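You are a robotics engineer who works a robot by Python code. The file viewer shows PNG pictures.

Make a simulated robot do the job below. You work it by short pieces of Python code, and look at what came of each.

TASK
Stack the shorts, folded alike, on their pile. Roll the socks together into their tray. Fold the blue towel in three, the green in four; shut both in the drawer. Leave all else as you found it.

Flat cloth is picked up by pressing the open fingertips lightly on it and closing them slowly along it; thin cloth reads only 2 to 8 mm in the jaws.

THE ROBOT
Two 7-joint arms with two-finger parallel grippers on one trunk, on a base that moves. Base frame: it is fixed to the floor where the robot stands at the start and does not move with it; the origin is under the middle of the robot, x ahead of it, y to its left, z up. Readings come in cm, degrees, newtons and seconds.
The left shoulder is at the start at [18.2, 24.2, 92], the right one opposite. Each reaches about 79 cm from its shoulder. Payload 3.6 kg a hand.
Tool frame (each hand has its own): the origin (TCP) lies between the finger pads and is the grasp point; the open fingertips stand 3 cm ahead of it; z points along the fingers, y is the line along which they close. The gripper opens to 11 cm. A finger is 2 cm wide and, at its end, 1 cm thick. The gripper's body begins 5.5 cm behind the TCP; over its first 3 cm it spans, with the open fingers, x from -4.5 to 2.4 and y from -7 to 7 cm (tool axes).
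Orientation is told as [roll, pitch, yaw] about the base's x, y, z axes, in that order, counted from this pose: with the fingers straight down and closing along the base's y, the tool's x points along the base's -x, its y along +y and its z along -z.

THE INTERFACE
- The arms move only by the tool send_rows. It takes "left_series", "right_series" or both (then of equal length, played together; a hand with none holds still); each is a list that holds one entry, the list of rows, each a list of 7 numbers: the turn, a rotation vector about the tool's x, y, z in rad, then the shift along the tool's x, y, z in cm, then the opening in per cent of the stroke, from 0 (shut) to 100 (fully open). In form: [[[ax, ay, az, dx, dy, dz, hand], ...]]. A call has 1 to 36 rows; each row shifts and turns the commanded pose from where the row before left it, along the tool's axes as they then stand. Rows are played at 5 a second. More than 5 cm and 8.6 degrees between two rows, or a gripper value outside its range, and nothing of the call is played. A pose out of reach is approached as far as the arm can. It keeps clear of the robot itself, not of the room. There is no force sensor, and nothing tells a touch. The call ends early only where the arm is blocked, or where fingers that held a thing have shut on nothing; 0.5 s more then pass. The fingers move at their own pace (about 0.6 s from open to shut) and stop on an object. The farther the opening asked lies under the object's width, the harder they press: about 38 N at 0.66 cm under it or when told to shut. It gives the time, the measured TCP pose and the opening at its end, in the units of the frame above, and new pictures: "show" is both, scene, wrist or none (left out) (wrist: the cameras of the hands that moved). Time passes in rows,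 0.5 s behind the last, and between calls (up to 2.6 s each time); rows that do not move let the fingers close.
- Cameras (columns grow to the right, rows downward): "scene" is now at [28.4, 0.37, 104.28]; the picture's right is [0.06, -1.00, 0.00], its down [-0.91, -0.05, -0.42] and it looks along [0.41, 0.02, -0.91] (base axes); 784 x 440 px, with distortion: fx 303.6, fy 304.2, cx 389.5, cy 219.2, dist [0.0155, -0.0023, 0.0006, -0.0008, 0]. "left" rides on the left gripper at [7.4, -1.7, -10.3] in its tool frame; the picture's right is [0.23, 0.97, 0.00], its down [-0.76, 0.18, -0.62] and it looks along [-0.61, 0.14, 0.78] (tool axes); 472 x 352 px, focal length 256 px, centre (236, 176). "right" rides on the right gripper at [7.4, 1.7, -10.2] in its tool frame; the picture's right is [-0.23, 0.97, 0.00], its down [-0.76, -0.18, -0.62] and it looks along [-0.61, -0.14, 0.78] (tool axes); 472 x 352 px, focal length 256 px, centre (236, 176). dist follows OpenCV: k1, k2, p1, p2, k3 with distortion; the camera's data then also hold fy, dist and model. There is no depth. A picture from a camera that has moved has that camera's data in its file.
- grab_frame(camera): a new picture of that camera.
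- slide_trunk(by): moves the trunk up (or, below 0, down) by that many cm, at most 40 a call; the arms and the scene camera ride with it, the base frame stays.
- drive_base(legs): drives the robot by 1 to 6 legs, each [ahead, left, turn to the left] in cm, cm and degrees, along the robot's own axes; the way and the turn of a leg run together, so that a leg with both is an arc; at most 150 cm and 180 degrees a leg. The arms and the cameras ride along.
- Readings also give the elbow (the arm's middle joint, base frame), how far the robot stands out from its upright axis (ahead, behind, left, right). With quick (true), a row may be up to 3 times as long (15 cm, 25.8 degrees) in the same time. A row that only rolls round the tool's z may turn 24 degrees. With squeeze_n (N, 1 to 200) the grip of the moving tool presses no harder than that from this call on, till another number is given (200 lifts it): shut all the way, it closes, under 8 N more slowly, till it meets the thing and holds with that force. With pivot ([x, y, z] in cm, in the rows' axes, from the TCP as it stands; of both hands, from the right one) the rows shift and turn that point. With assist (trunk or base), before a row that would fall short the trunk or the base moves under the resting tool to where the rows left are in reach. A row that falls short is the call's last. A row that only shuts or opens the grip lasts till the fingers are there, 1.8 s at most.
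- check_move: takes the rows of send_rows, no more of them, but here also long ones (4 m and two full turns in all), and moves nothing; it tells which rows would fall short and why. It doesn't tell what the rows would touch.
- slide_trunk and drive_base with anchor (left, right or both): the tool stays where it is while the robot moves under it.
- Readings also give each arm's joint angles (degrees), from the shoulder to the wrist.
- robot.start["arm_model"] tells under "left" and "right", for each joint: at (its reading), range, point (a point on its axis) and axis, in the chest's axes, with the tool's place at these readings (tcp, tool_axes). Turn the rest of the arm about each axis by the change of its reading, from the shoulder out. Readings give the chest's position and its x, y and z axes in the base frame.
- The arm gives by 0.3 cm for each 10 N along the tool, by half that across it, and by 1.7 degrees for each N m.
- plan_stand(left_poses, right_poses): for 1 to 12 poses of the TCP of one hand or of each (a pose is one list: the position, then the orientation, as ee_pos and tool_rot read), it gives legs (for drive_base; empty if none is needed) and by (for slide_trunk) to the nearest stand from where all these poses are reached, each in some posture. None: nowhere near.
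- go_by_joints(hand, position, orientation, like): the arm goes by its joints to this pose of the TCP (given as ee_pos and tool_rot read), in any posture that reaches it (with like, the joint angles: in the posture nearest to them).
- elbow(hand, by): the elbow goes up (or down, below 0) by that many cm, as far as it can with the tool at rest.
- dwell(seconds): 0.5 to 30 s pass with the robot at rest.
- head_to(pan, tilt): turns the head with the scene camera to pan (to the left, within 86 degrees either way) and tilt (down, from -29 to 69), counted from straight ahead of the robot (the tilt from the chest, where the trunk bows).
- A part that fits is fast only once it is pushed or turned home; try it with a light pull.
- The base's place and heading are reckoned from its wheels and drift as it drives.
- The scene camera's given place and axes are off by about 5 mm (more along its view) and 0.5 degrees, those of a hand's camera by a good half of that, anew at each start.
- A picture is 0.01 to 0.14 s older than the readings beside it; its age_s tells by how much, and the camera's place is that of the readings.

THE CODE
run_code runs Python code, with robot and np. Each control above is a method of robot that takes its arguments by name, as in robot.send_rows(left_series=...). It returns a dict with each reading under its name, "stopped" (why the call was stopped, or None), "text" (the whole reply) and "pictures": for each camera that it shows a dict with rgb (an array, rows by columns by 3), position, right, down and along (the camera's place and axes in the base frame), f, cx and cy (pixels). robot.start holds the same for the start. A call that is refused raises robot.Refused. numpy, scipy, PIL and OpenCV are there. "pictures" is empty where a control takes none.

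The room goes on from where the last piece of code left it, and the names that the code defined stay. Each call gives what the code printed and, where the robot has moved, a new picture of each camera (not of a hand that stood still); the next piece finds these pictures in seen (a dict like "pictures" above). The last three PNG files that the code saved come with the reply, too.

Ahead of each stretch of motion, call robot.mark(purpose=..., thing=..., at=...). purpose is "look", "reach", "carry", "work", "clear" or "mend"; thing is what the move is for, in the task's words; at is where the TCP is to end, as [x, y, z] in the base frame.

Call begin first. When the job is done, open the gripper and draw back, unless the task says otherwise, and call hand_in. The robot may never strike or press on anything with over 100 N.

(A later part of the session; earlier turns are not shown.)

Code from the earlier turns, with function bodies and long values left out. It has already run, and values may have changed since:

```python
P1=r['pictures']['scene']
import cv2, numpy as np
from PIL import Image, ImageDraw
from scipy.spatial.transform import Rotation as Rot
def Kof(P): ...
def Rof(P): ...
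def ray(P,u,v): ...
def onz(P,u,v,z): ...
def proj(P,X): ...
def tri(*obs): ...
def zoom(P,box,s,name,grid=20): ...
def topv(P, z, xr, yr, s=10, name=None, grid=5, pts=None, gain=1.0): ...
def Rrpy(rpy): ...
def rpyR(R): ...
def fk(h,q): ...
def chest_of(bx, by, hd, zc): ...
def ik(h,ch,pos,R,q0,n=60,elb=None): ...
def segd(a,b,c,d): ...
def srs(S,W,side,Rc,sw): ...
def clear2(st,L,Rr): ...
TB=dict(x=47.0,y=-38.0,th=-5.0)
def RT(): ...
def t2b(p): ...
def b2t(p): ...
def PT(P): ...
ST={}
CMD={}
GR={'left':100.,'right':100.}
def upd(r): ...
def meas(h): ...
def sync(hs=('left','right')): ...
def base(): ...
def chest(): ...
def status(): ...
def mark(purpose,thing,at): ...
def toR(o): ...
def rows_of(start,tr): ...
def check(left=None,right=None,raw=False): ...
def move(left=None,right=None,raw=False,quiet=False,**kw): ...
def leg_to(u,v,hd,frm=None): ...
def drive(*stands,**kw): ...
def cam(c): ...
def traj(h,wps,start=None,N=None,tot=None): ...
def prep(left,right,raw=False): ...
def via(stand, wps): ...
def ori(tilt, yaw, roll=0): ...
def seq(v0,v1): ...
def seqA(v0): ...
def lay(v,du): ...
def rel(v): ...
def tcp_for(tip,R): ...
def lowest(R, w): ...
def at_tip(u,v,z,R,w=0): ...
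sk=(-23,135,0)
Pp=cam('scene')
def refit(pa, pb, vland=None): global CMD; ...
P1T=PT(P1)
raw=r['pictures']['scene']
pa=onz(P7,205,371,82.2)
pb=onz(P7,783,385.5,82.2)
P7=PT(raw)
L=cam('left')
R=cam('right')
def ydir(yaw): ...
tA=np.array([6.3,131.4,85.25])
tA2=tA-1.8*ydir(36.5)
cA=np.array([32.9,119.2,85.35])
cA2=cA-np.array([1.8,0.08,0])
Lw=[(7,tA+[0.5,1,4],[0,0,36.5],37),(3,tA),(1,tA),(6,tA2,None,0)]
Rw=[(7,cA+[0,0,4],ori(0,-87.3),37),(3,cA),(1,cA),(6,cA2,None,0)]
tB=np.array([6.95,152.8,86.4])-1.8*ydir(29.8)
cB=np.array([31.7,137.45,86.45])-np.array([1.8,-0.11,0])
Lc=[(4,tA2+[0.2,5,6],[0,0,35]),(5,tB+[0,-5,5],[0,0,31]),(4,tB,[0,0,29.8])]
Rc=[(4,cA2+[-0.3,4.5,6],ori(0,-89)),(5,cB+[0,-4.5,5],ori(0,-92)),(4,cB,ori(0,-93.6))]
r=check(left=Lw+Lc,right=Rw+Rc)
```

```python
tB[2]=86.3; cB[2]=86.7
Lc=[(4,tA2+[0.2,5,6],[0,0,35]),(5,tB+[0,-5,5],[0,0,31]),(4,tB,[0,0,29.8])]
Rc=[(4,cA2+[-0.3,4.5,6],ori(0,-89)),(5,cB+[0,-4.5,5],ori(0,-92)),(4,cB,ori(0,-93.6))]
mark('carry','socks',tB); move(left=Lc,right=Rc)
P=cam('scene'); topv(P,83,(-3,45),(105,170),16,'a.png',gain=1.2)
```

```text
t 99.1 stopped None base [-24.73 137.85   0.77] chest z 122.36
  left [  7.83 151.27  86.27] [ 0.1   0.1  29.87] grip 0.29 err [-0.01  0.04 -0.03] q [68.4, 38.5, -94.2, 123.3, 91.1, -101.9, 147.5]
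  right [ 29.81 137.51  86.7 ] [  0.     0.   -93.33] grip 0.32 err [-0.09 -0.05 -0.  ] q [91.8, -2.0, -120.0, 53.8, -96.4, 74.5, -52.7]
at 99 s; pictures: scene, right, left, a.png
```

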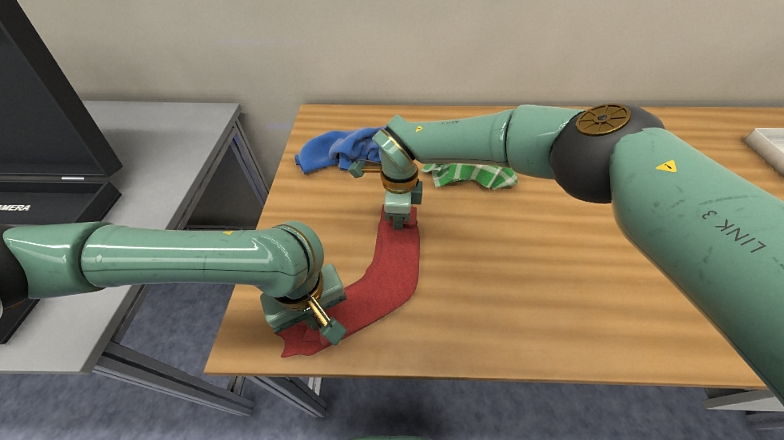

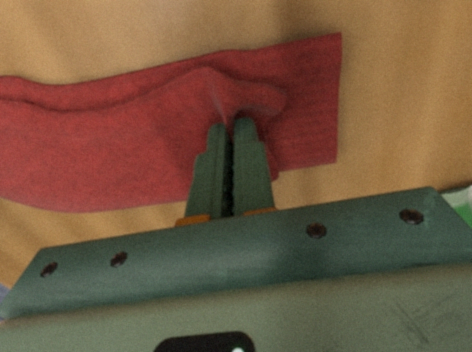

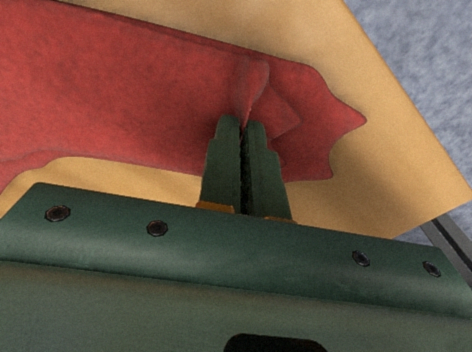

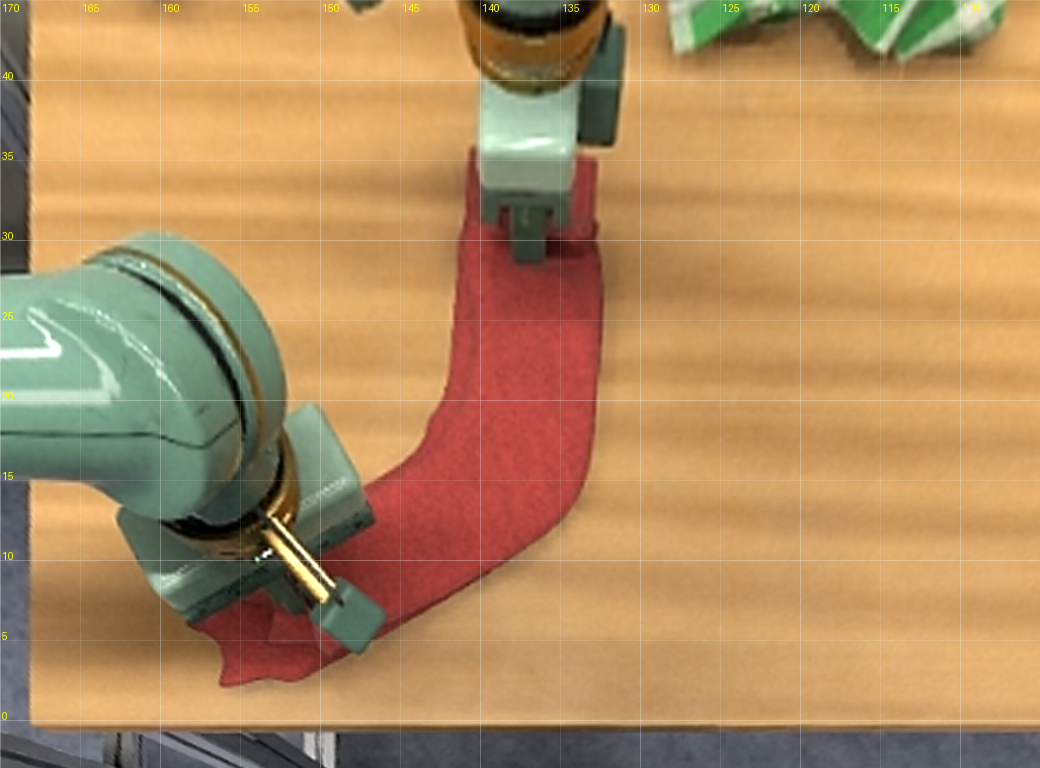

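```python
mark('clear','socks',tB+2*ydir(29.8))
move(left=[(2,tB+[0.2,0.3,-0.15]),(4,tB+[0.2,0.3,-0.3]+2.0*ydir(29.8),None,40),(2,tB+[0.2,0.3,0.8]+2.2*ydir(29.8))],
     right=[(2,cB+[0,0.6,-0.15]),(4,cB+[2.0,0.5,-0.3],None,40),(2,cB+[2.6,0.3,3])])
P=cam('scene'); topv(P,83,(-3,45),(105,170),16,'a.png',gain=1.2)
```

```text
t 101.3 stopped None base [-24.73 137.85   0.77] chest z 122.36
  left [  7.02 153.53  86.98] [ 0.    0.2  29.87] grip 4.36 err [ 0.07  0.08 -0.12] q [68.7, 43.3, -94.1, 127.2, 91.1, -101.5, 146.3]
  right [ 32.44 137.87  89.73] [  0.     0.   -93.43] grip 4.39 err [-0.06  0.01  0.03] q [93.2, -5.3, -119.0, 44.3, -93.9, 80.1, -61.5]
at 101 s; pictures: scene, right, left, a.png
```

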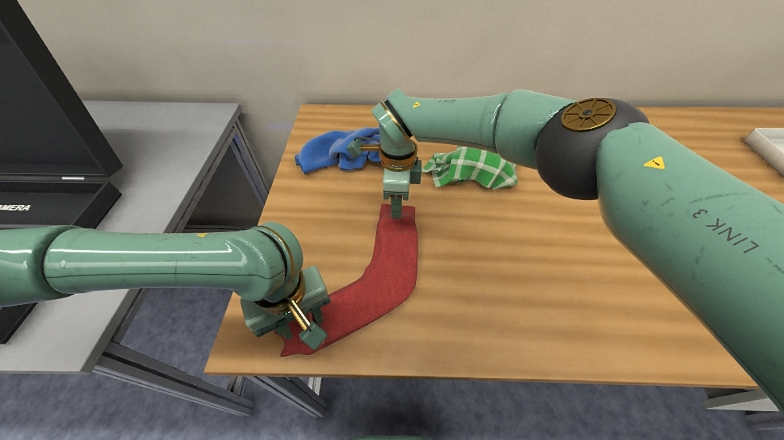

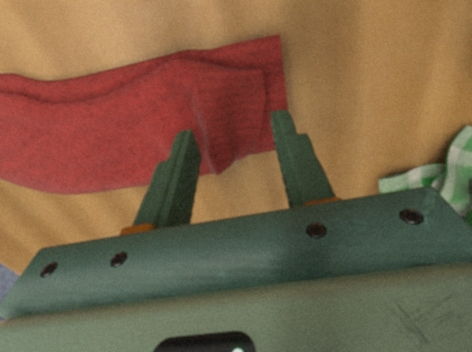

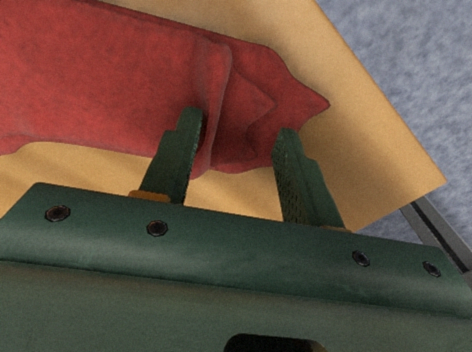

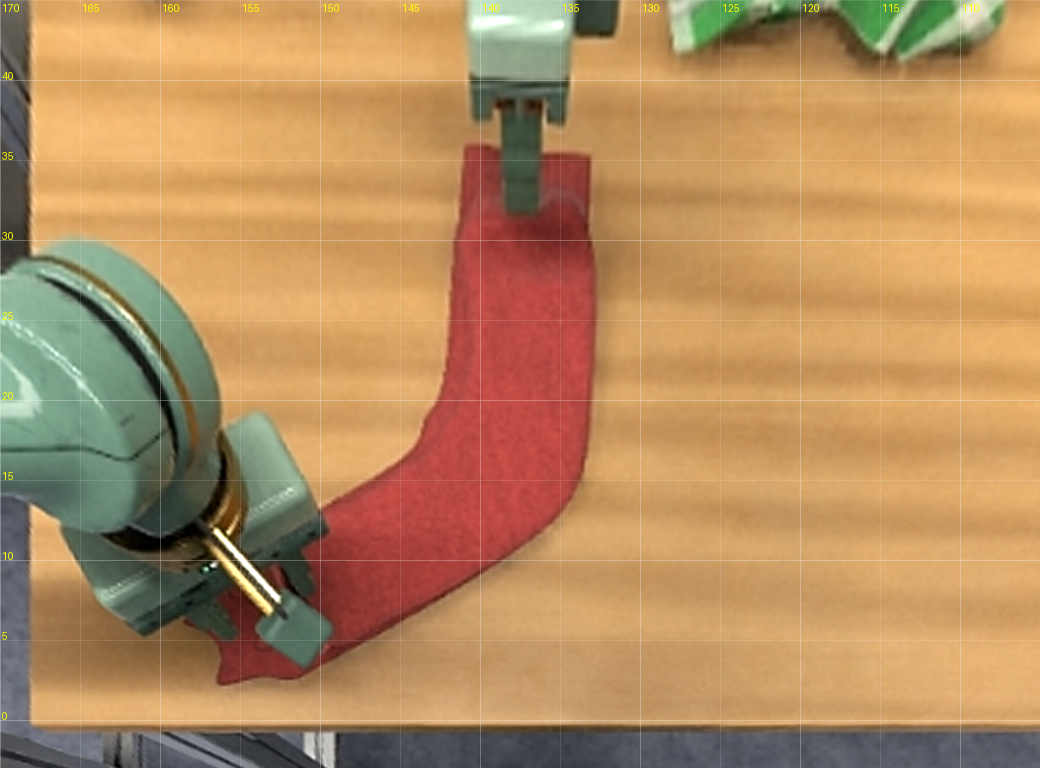

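```python
from scipy.optimize import least_squares
def fkT(h,q):
    c,Rc=chest(); t,R,pts,axs=fk(h,q); return Rc@t+c,Rc@R,pts@Rc.T+c,axs@Rc.T
qr=np.array(ST['right_joint angles'],float); q=qr.copy(); q[5]=0
t,R,pts,axs=fkT('right',q); print(axs[4],axs[6],R[:,2])
def straight(az,el,z,q0=(60,50,-60,100)):
    a=np.array([np.cos(np.radians(el))*np.cos(np.radians(az)),np.cos(np.radians(el))*np.sin(np.radians(az)),np.sin(np.radians(el))])
    def f(x):
        t,R,pts,_=fkT('right',list(x[:4])+[0,0,0]); return np.r_[40*(R[:,2]-a),t[2]-z[0],t[1]-z[1]]
    s=least_squares(f,q0); return s.x,s.cost
for az,el,z in [(75,0,(112,138)),(70,0,(110,136)),(80,0,(112,142)),(65,0,(112,134)),(70,20,(122,136))]:
    x,c=straight(az,el,z); t,R,pts,_=fkT('right',list(x)+[0,0,0]); print(az,el,x,round(c,3),'tcp',t,'elbow',pts[3],'x axis',R[:,0])
print(chest()[0])
```

```text
[ 0.62  0.69 -0.38] [ 0.62  0.69 -0.38] [ 0.62  0.69 -0.38]
75 0 [ 71.86  48.75 -81.93 123.78] 0.0 tcp [ 17.9 138.  112. ] elbow [  2.86  92.55 112.98] x axis [ 0.91 -0.24 -0.33]
70 0 [ 65.39  49.97 -77.37 121.08] 0.0 tcp [ 20.28 136.   110.  ] elbow [  1.39  92.01 111.14] x axis [ 0.87 -0.31 -0.39]
80 0 [ 74.64  42.05 -85.11 121.63] 0.0 tcp [ 16.39 142.   112.  ] elbow [  5.36  95.41 112.96] x axis [ 0.93 -0.16 -0.33]
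65 0 [ 70.34  50.4  -77.43 116.12] 0.0 tcp [ 24.85 134.   112.  ] elbow [  2.12  91.86 112.92] x axis [ 0.86 -0.4  -0.31]
70 20 [ 53.31  43.33 -53.28 126.38] 0.0 tcp [ 18.9 136.  122. ] elbow [  0.87  94.35 106.73] x axis [ 0.91 -0.19 -0.37]
[-20.76 137.82 122.36]
at 101 s; pictures: none, as the robot has not moved
```

```python
L=cam('left'); p,R=meas('left')
topv(L,83,(-2,18),(140,165),36,'a.png',gain=1.3,pts=[p+2.18*R[:,1],p-2.18*R[:,1]])
x,c=straight(70,0,(111,135)); QS=list(x)+[-141,0,-150]
tS,RS,pts,_=fkT('right',QS); print(QS,tS,RS)
a=RS[:,2]; a=a*[1,1,0]; a/=np.linalg.norm(a)
pres=tS+1.7*a+[0,0,4.7]
check(left=[(3,[7,153,88]),(6,[13,152,103],[0,0,-30]),(8,pres+10*a,[0,0,-110]),(4,pres)]);
```

```text
[np.float64(66.64073938562568), np.float64(52.55170596431639), np.float64(-77.50967055874061), np.float64(123.42249117536053), -141, 0, -150] [ 19.66 135.01 111.01] [[-0.01 -0.94  0.34]
 [ 0.    0.34  0.94]
 [-1.    0.01 -0.  ]]
left rows 26 max step 2.78 max turn 8.1
every row is in reach
at 101 s; pictures: scene, a.png
```

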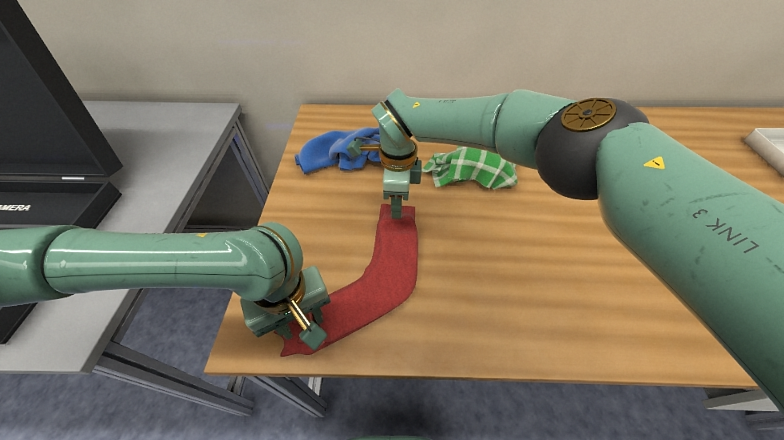

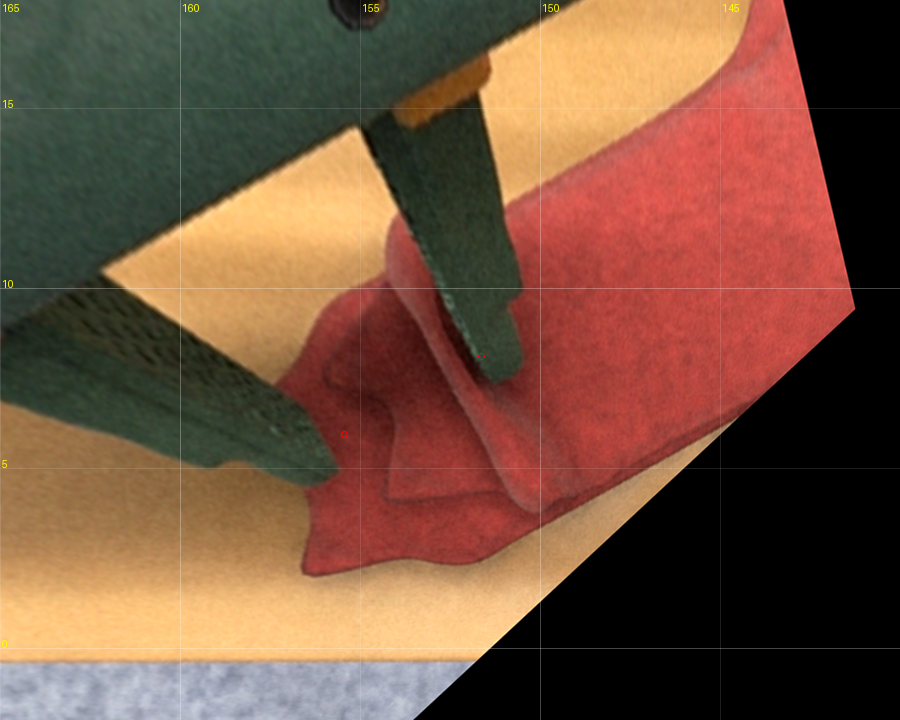

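```python
t0=np.array([6.9,152.9,84.95]); t1=t0-2.0*ydir(29.8)
mark('reach','socks',t0)
move(left=[(3,t0,None,42),(1,t0),(7,t1+[0,0,0.05],None,0)],right=[(8,[29,134,102],ori(20,-90,20),45)])
```

```text
t 104.3 stopped None base [-24.73 137.85   0.77] chest z 122.38
  left [  7.91 151.25  85.44] [-0.1   0.   29.77] grip 0.68 err [0.02 0.09 0.44] q [67.3, 38.2, -94.4, 122.1, 89.4, -100.8, 146.3]
  right [ 29.01 134.07 101.93] [ 19.9   19.7  -90.03] grip 5.0 err [ 0.01  0.07 -0.07] q [110.2, 25.3, -114.0, 98.7, -111.6, 54.6, -21.5]
at 104 s; pictures: scene, right, left
```

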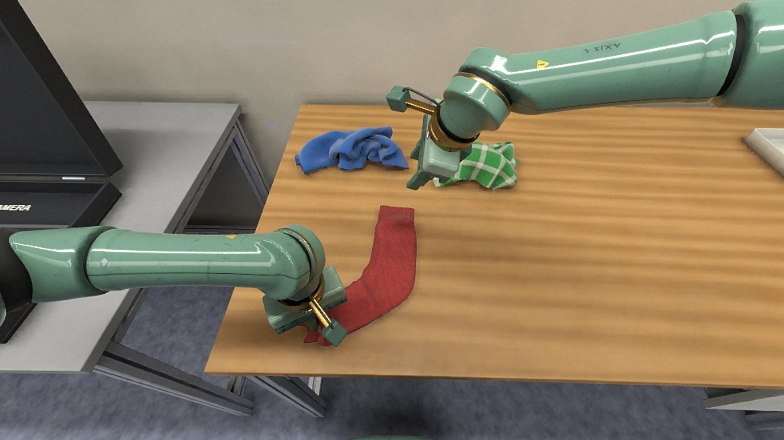

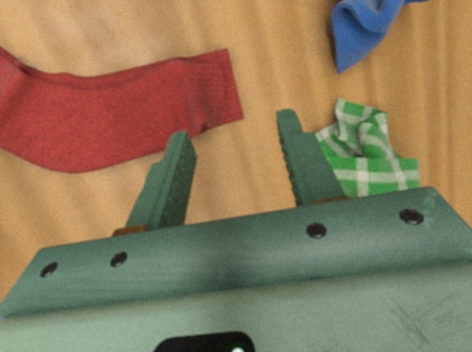

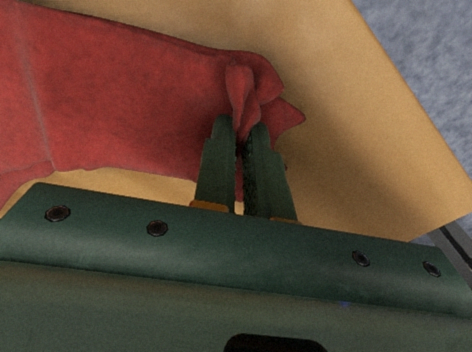

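```python
def gojoints(h,p,R,like):
    r=upd(robot.go_by_joints(hand=h,position=[float(x) for x in t2b(p)],orientation=[float(x) for x in rpyR(RT()@R)],like=[float(x) for x in like]))
    CMD[h]=(np.array(p,float),np.array(R))
    extra=[l for l in r['text'].split('\n') if l.split(':')[0] not in ST]
    if extra: print('NOTE',extra)
    if r['stopped']: sync([h])
    status(); return r
tS,RS,pts,_=fkT('right',QS)
mark('reach','socks',tS)
r=gojoints('right',tS,RS,QS)
```

```text
t 107.1 stopped None base [-24.73 137.85   0.77] chest z 122.37
  left [  7.93 151.24  85.44] [-0.2   0.   29.77] grip 0.68 err [0.03 0.08 0.44] q [67.3, 38.3, -94.3, 122.1, 89.4, -100.8, 146.3]
  right [ 19.58 134.94 111.05] [114.8  -89.6  -44.63] grip 5.0 err [ 0.01 -0.04 -0.02] q [66.6, 52.7, -77.5, 123.5, -144.8, -0.2, -146.1]
at 107 s; pictures: scene, right
```

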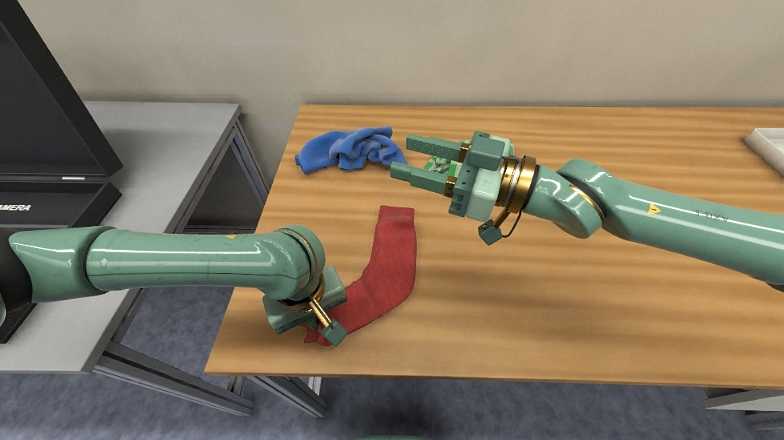

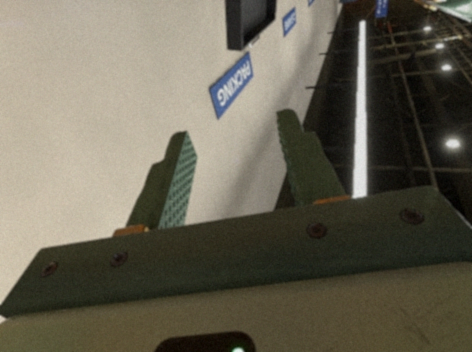

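```python
rows=[[0,0,float(np.radians(20.5)),0,0,0,45]]*30
print(robot.check_move(right_series=[rows])['text'])
mark('carry','socks',pres)
move(left=[(4,[9,150.5,91]),(7,[16,149,104],[0,0,-35]),(10,pres+9*a,[0,0,-110])])
P=cam('scene'); zoom(P,(220,40,540,340),4,'a.png')
```

```text
every row is in reach
t 112.9 stopped None base [-24.73 137.85   0.77] chest z 122.33
  left [ 23.28 145.15 115.7 ] [  -0.1     0.1  -110.03] grip 0.68 err [-0.04  0.09 -0.01] q [102.0, 18.3, -74.0, 87.4, 146.9, -138.0, 11.8]
  right [ 19.66 134.92 111.01] [115.   -89.7  -44.83] grip 5.0 err [ 0.09 -0.07 -0.06] q [66.6, 52.7, -77.4, 123.6, -144.9, -0.2, -146.1]
at 113 s; pictures: scene, left, a.png
```

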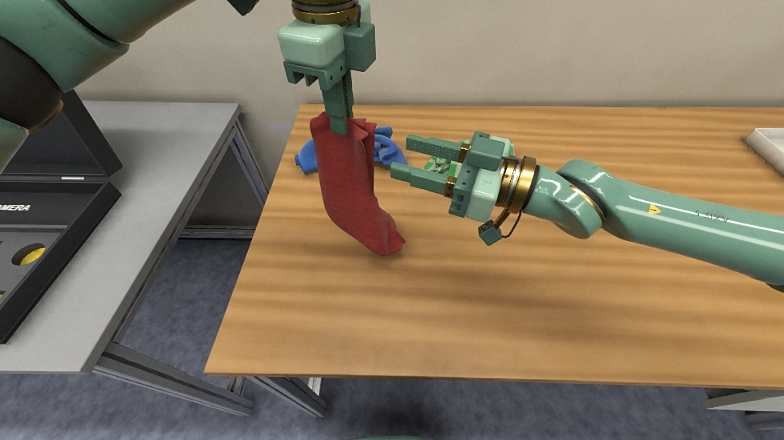

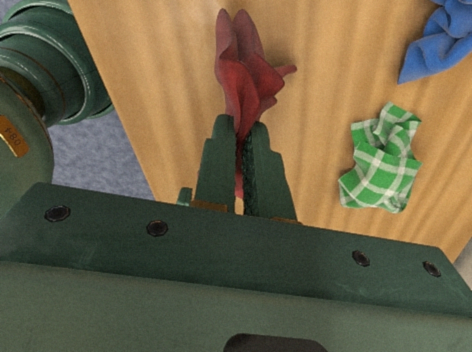

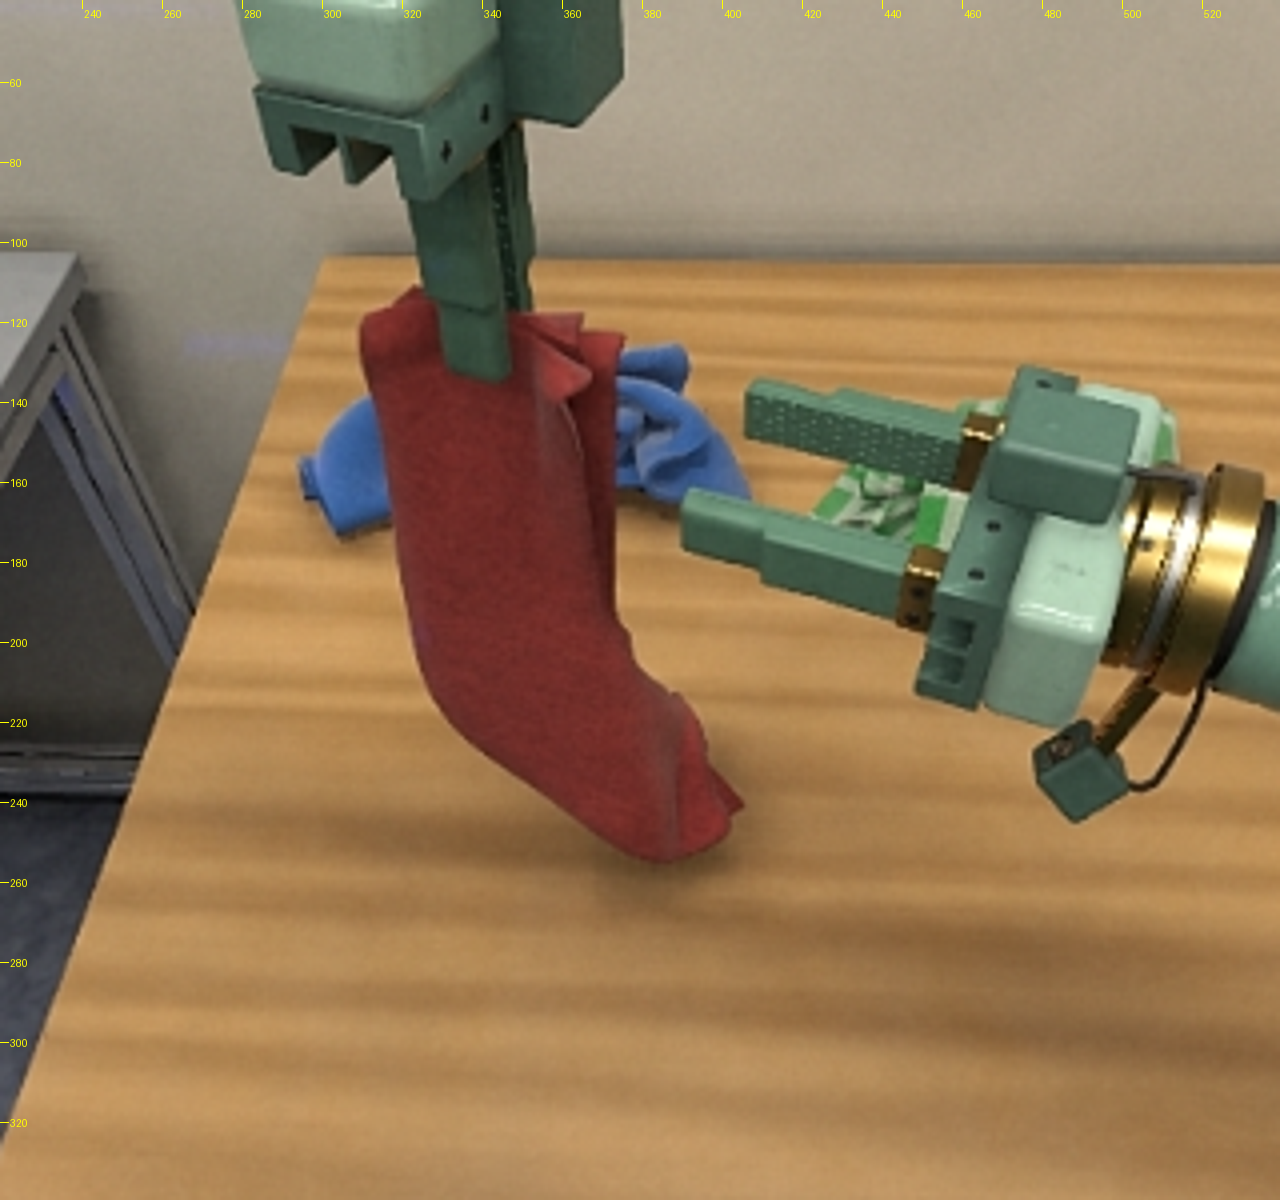

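```python
def planev(P,o,ex,ey,xr,yr,s,name,gain=1.3,grid=2):
    xs=np.arange(xr[0],xr[1],1/s); ys=np.arange(yr[1],yr[0],-1/s); X,Y=np.meshgrid(xs,ys)
    pts=np.array(o)+X.ravel()[:,None]*np.array(ex)+Y.ravel()[:,None]*np.array(ey)
    uv=proj(P,pts).astype(np.float32)
    img=cv2.remap(np.asarray(P['rgb']).astype(np.uint8),uv[:,0].reshape(X.shape),uv[:,1].reshape(X.shape),cv2.INTER_CUBIC)
    im=Image.fromarray(np.clip(img*gain,0,255).astype(np.uint8)); d=ImageDraw.Draw(im,'RGBA')
    for x in range(int(np.ceil(xr[0]/grid))*grid,int(xr[1])+1,grid):
        xx=(x-xr[0])*s; d.line([(xx,0),(xx,im.height)],fill=(255,255,255,90 if x==0 else 35)); d.text((xx+2,2),str(x),fill=(255,255,0))
    for y in range(int(np.ceil(yr[0]/grid))*grid,int(yr[1])+1,grid):
        yy=(yr[1]-y)*s; d.line([(0,yy),(im.width,yy)],fill=(255,255,255,90 if y==0 else 35)); d.text((2,yy-10),str(y),fill=(255,255,0))
    im.save(name)
planev(P,tS+3*a,-a,[0,0,1],(-20,18),(-36,10),20,'a.png')
L=cam('left'); zoom(L,(160,0,340,180),6,'b.png')
```

```text
at 113 s; pictures: a.png, b.png
```

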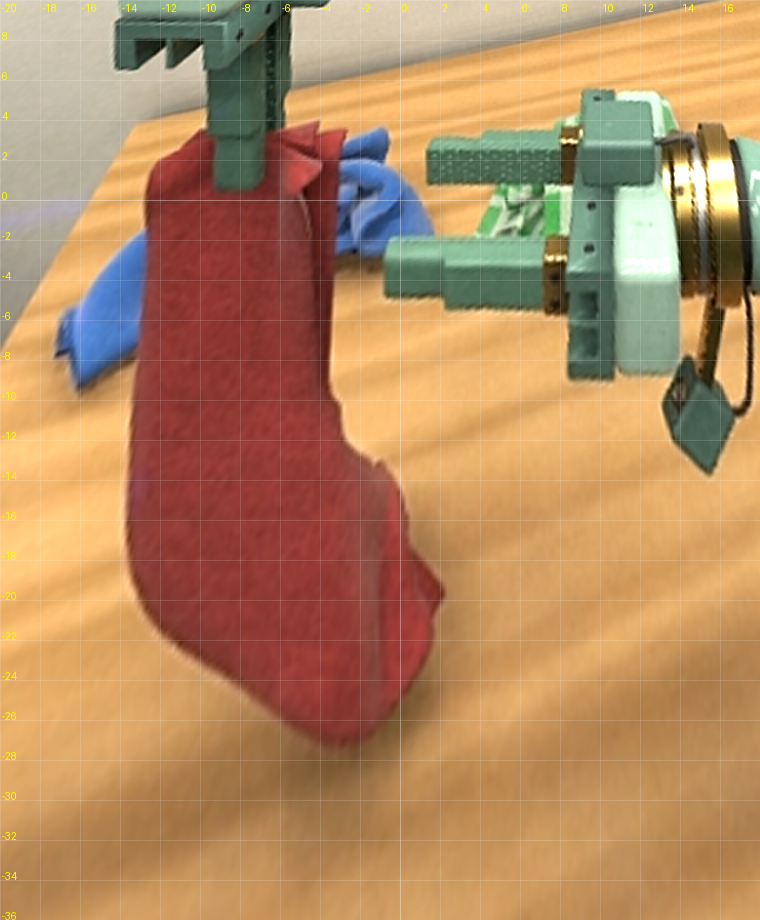

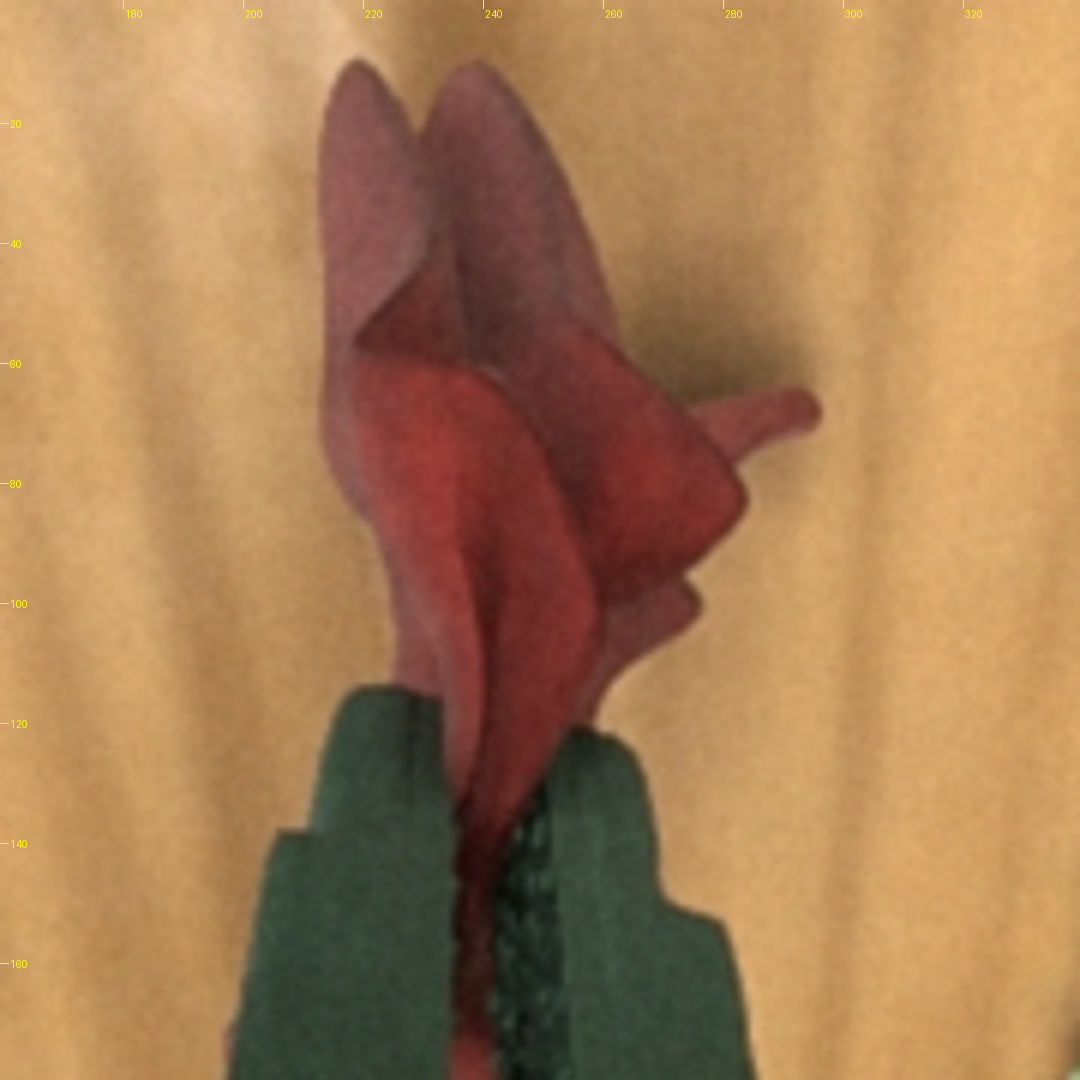

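```python
x,c=straight(70,-18,(111.5,135.5),q0=QS[:4]); 
def roll_for_level(x,phi0):
    f=lambda ph: fkT('right',list(x)+[ph[0]/2,0,ph[0]/2])[1][2,1]
    return least_squares(f,[phi0]).x[0]
ph=roll_for_level(x,-291); QS=list(x)+[ph/2+3,0,ph/2-3]
tS,RS,pts,_=fkT('right',QS); print(np.array(QS),c,ph,tS,RS,pts[3])
```

```text
[ 109.55   45.37 -114.96  116.42 -131.36    0.   -137.36] 5.556892257176629e-07 -268.7191689518987 [ 23.79 135.51 111.5 ] [[-0.11 -0.94  0.33]
 [-0.29  0.34  0.89]
 [-0.95  0.   -0.31]] [  5.5   93.77 126.21]
at 113 s; pictures: none, as the robot has not moved
```

```python
def straight2(el,tcp,q0):
    def f(x):
        t,R,pts,_=fkT('right',list(x[:4])+[0,0,0]); return np.r_[40*(R[2,2]-np.sin(np.radians(el))),t-np.array(tcp)]
    s=least_squares(f,q0); return s.x,s.cost
x,c=straight2(-17,(20.6,135.6,111.6),QS[:4]); ph=roll_for_level(x,-291); QS=list(x)+[ph/2+3,0,ph/2-3]
tS,RS,pts,_=fkT('right',QS); print(np.array(QS),c,ph,tS,RS,pts[3])
a=RS[:,2]; az=np.degrees(np.arctan2(a[1],a[0])); print(az)
mark('reach','socks',tS)
r=gojoints('right',tS,RS,QS)
```

```text
[ 108.52   48.03 -114.03  121.69 -132.57    0.   -138.57] 5.613201187550341e-20 -271.1495071267584 [ 20.57 135.61 111.6 ] [[-0.08 -0.96  0.27]
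 [-0.28  0.29  0.92]
 [-0.96  0.   -0.29]] [  4.65  92.68 125.63]
73.2929460194541
t 116.0 stopped None base [-24.73 137.85   0.77] chest z 122.33
  left [ 23.29 145.15 115.69] [  -0.1     0.1  -110.03] grip 0.68 err [-0.03  0.08 -0.02] q [102.0, 18.3, -74.0, 87.4, 146.9, -138.0, 11.8]
  right [ 20.58 135.58 111.57] [ -0.3  -72.8   73.67] grip 5.0 err [ 0.01 -0.03 -0.03] q [108.8, 48.1, -114.2, 121.9, -134.4, 0.1, -136.8]
at 116 s; pictures: scene, right
```

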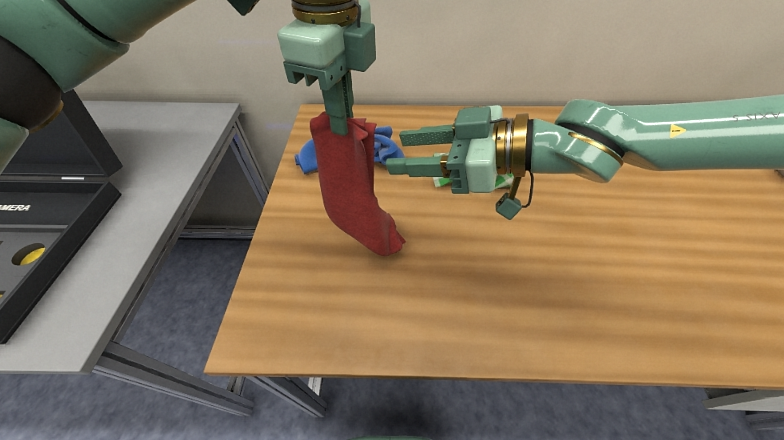

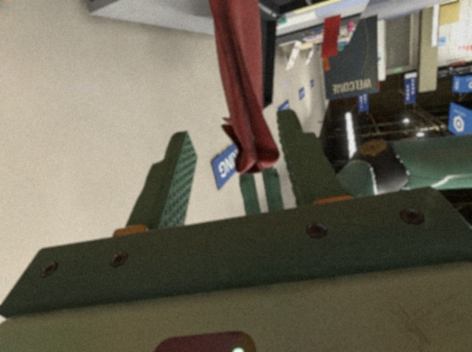

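```python
pres=tS+1.4*a; pres[2]=116.1
mark('carry','socks',pres)
move(left=[(1,None),(6,pres,[0,0,-106.5]),(1,None)],right=[(2,None,None,68),(6,None)])
P=cam('scene'); zoom(P,(280,40,560,300),4,'a.png')
```

```text
t 118.1 stopped None base [-24.73 137.85   0.77] chest z 122.32
  left [ 20.94 136.94 116.15] [   0.      0.   -106.53] grip 0.68 err [-0.02  0.05  0.05] q [105.4, 6.5, -77.2, 82.2, 145.4, -132.2, 18.5]
  right [ 20.59 135.63 111.56] [ -0.   -72.8   73.37] grip 7.49 err [ 0.02  0.02 -0.04] q [108.9, 48.0, -114.3, 121.9, -134.3, 0.1, -136.8]
at 118 s; pictures: scene, right, left, a.png
```

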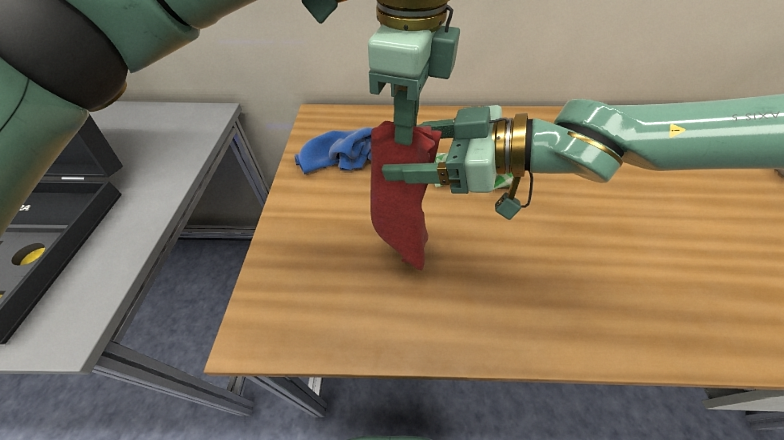

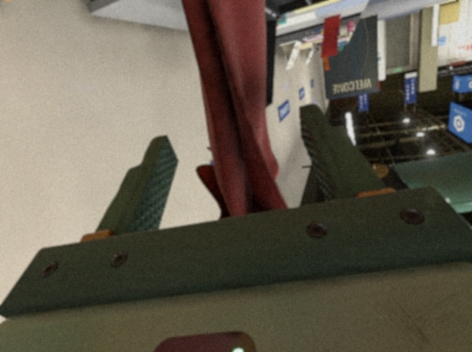

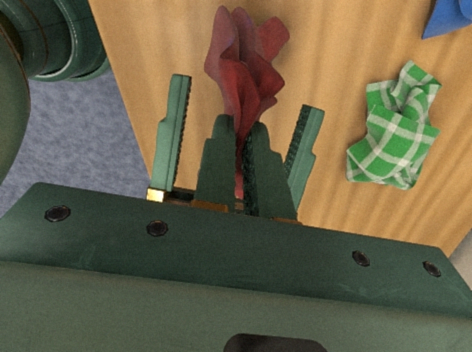

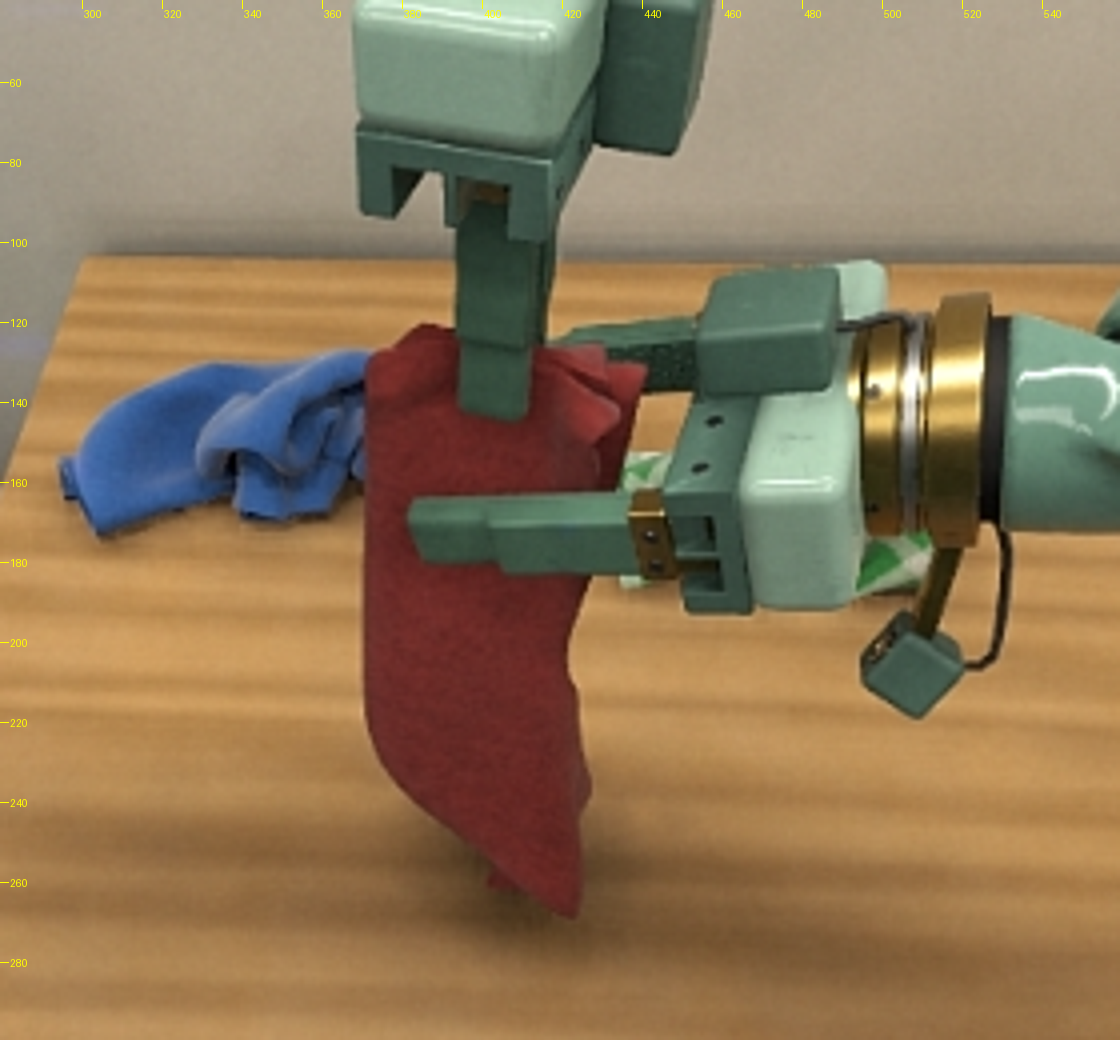

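```python
move(right=[(3,None,None,0),(2,None)],quiet=True)
print(ST['right_grip_width'])
ah=np.array([a[0],a[1],0])/np.linalg.norm(a[:2])
mark('clear','socks',pres+7*ah+[0,0,5])
if ST['right_grip_width']>0.15:
    move(left=[(2,None,None,35),(3,pres+1.5*ah+[0,0,4.5],None,60),(3,pres+8*ah+[0,0,5],None,85)])
P=cam('scene'); zoom(P,(280,40,560,300),4,'a.png')
```

```text
0.5
t 127.6 stopped None base [-24.73 137.85   0.77] chest z 122.51
  left [ 23.22 144.71 121.05] [   0.     -0.4  -106.53] grip 9.32 err [-0.04  0.15 -0.05] q [112.0, 16.9, -78.9, 81.7, 154.3, -136.1, 11.9]
  right [ 20.55 135.6  111.64] [  0.5  -72.8   72.87] grip 0.5 err [-0.02 -0.01  0.04] q [108.7, 48.0, -114.4, 121.7, -134.2, -0.1, -136.7]
at 128 s; pictures: scene, right, left, a.png
```

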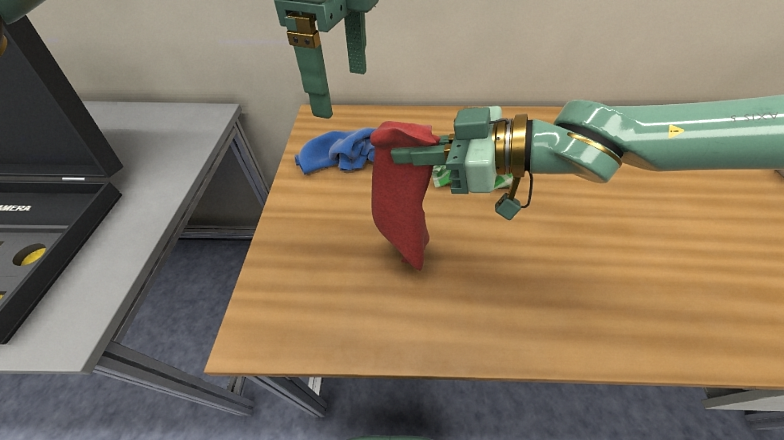

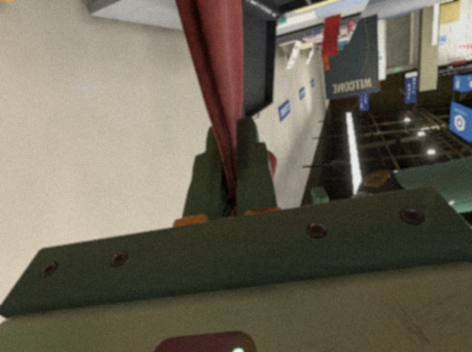

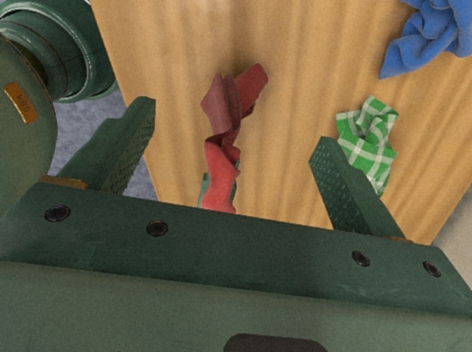

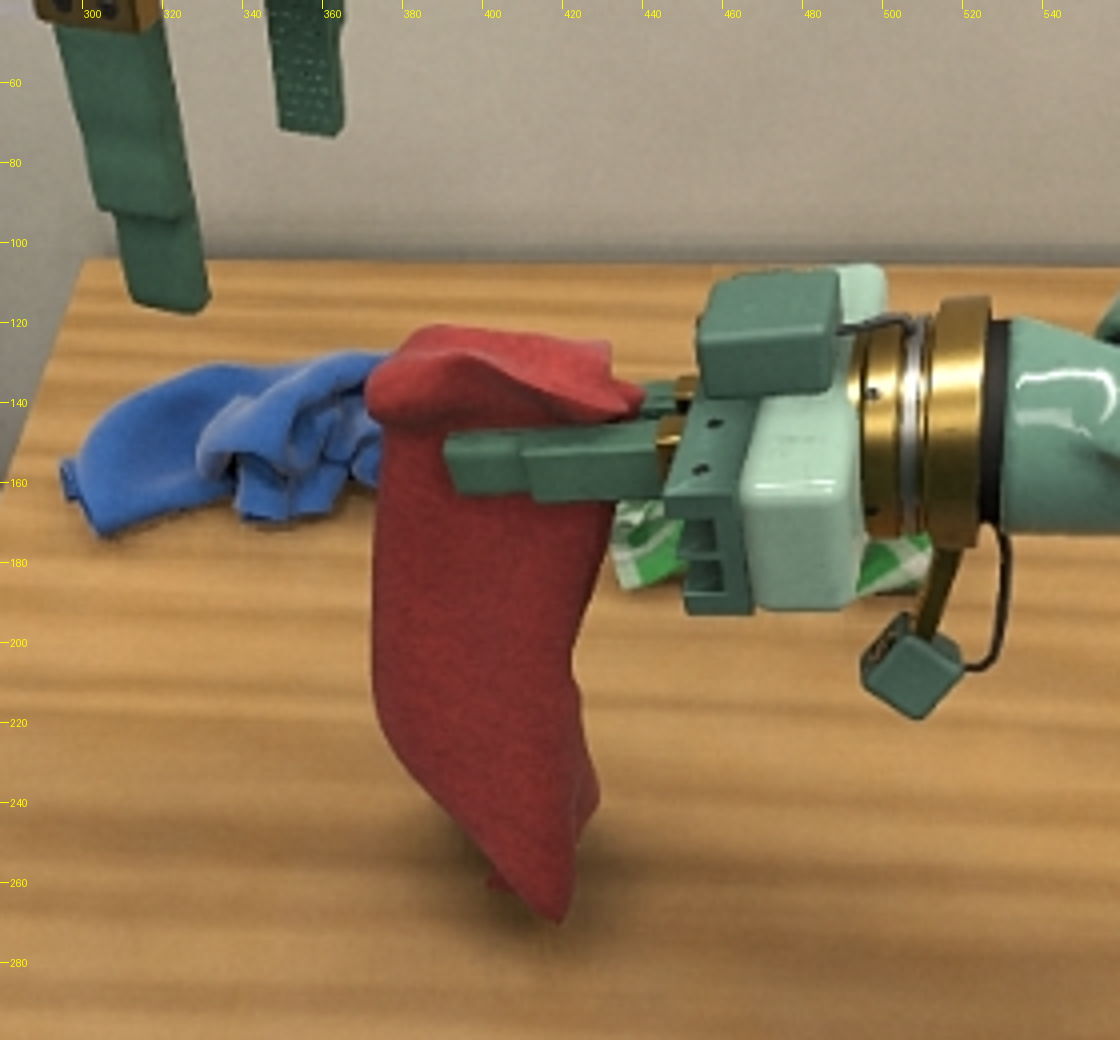

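```python
def spin(h,deg,step=16,**kw):
    n=int(np.ceil(abs(deg)/step)); p,R=CMD[h]
    tr=[(p,R@Rot.from_euler('z',deg*(i+1)/n,degrees=True).as_matrix(),GR[h]) for i in range(n)]
    rows=[[0,0,float(np.radians(deg/n)),0,0,0,GR[h]]]*n
    r=upd(robot.send_rows(**{h+'_series':[rows]},**kw)); CMD[h]=(p,tr[-1][1])
    if r['stopped']: print('STOPPED',r['stopped'])
    status(); return r
mark('work','socks',tS)
spin('right',240)
P=cam('scene'); zoom(P,(280,40,560,300),4,'a.png'); L=cam('left'); zoom(L,(130,20,330,220),5,'b.png')
```

```text
t 131.7 stopped None base [-24.73 137.85   0.77] chest z 122.32
  left [ 23.18 144.66 121.11] [  -0.1    -0.2  -106.43] grip 9.32 err [-0.07  0.11  0.01] q [112.5, 16.7, -79.1, 81.6, 154.8, -136.3, 12.1]
  right [ 20.52 135.6  111.59] [-70.3   28.6  172.77] grip 0.5 err [-0.06 -0.   -0.01] q [80.2, 50.5, -80.3, 122.2, -102.4, 23.3, 49.9]
at 132 s; pictures: scene, right, a.png, b.png
```

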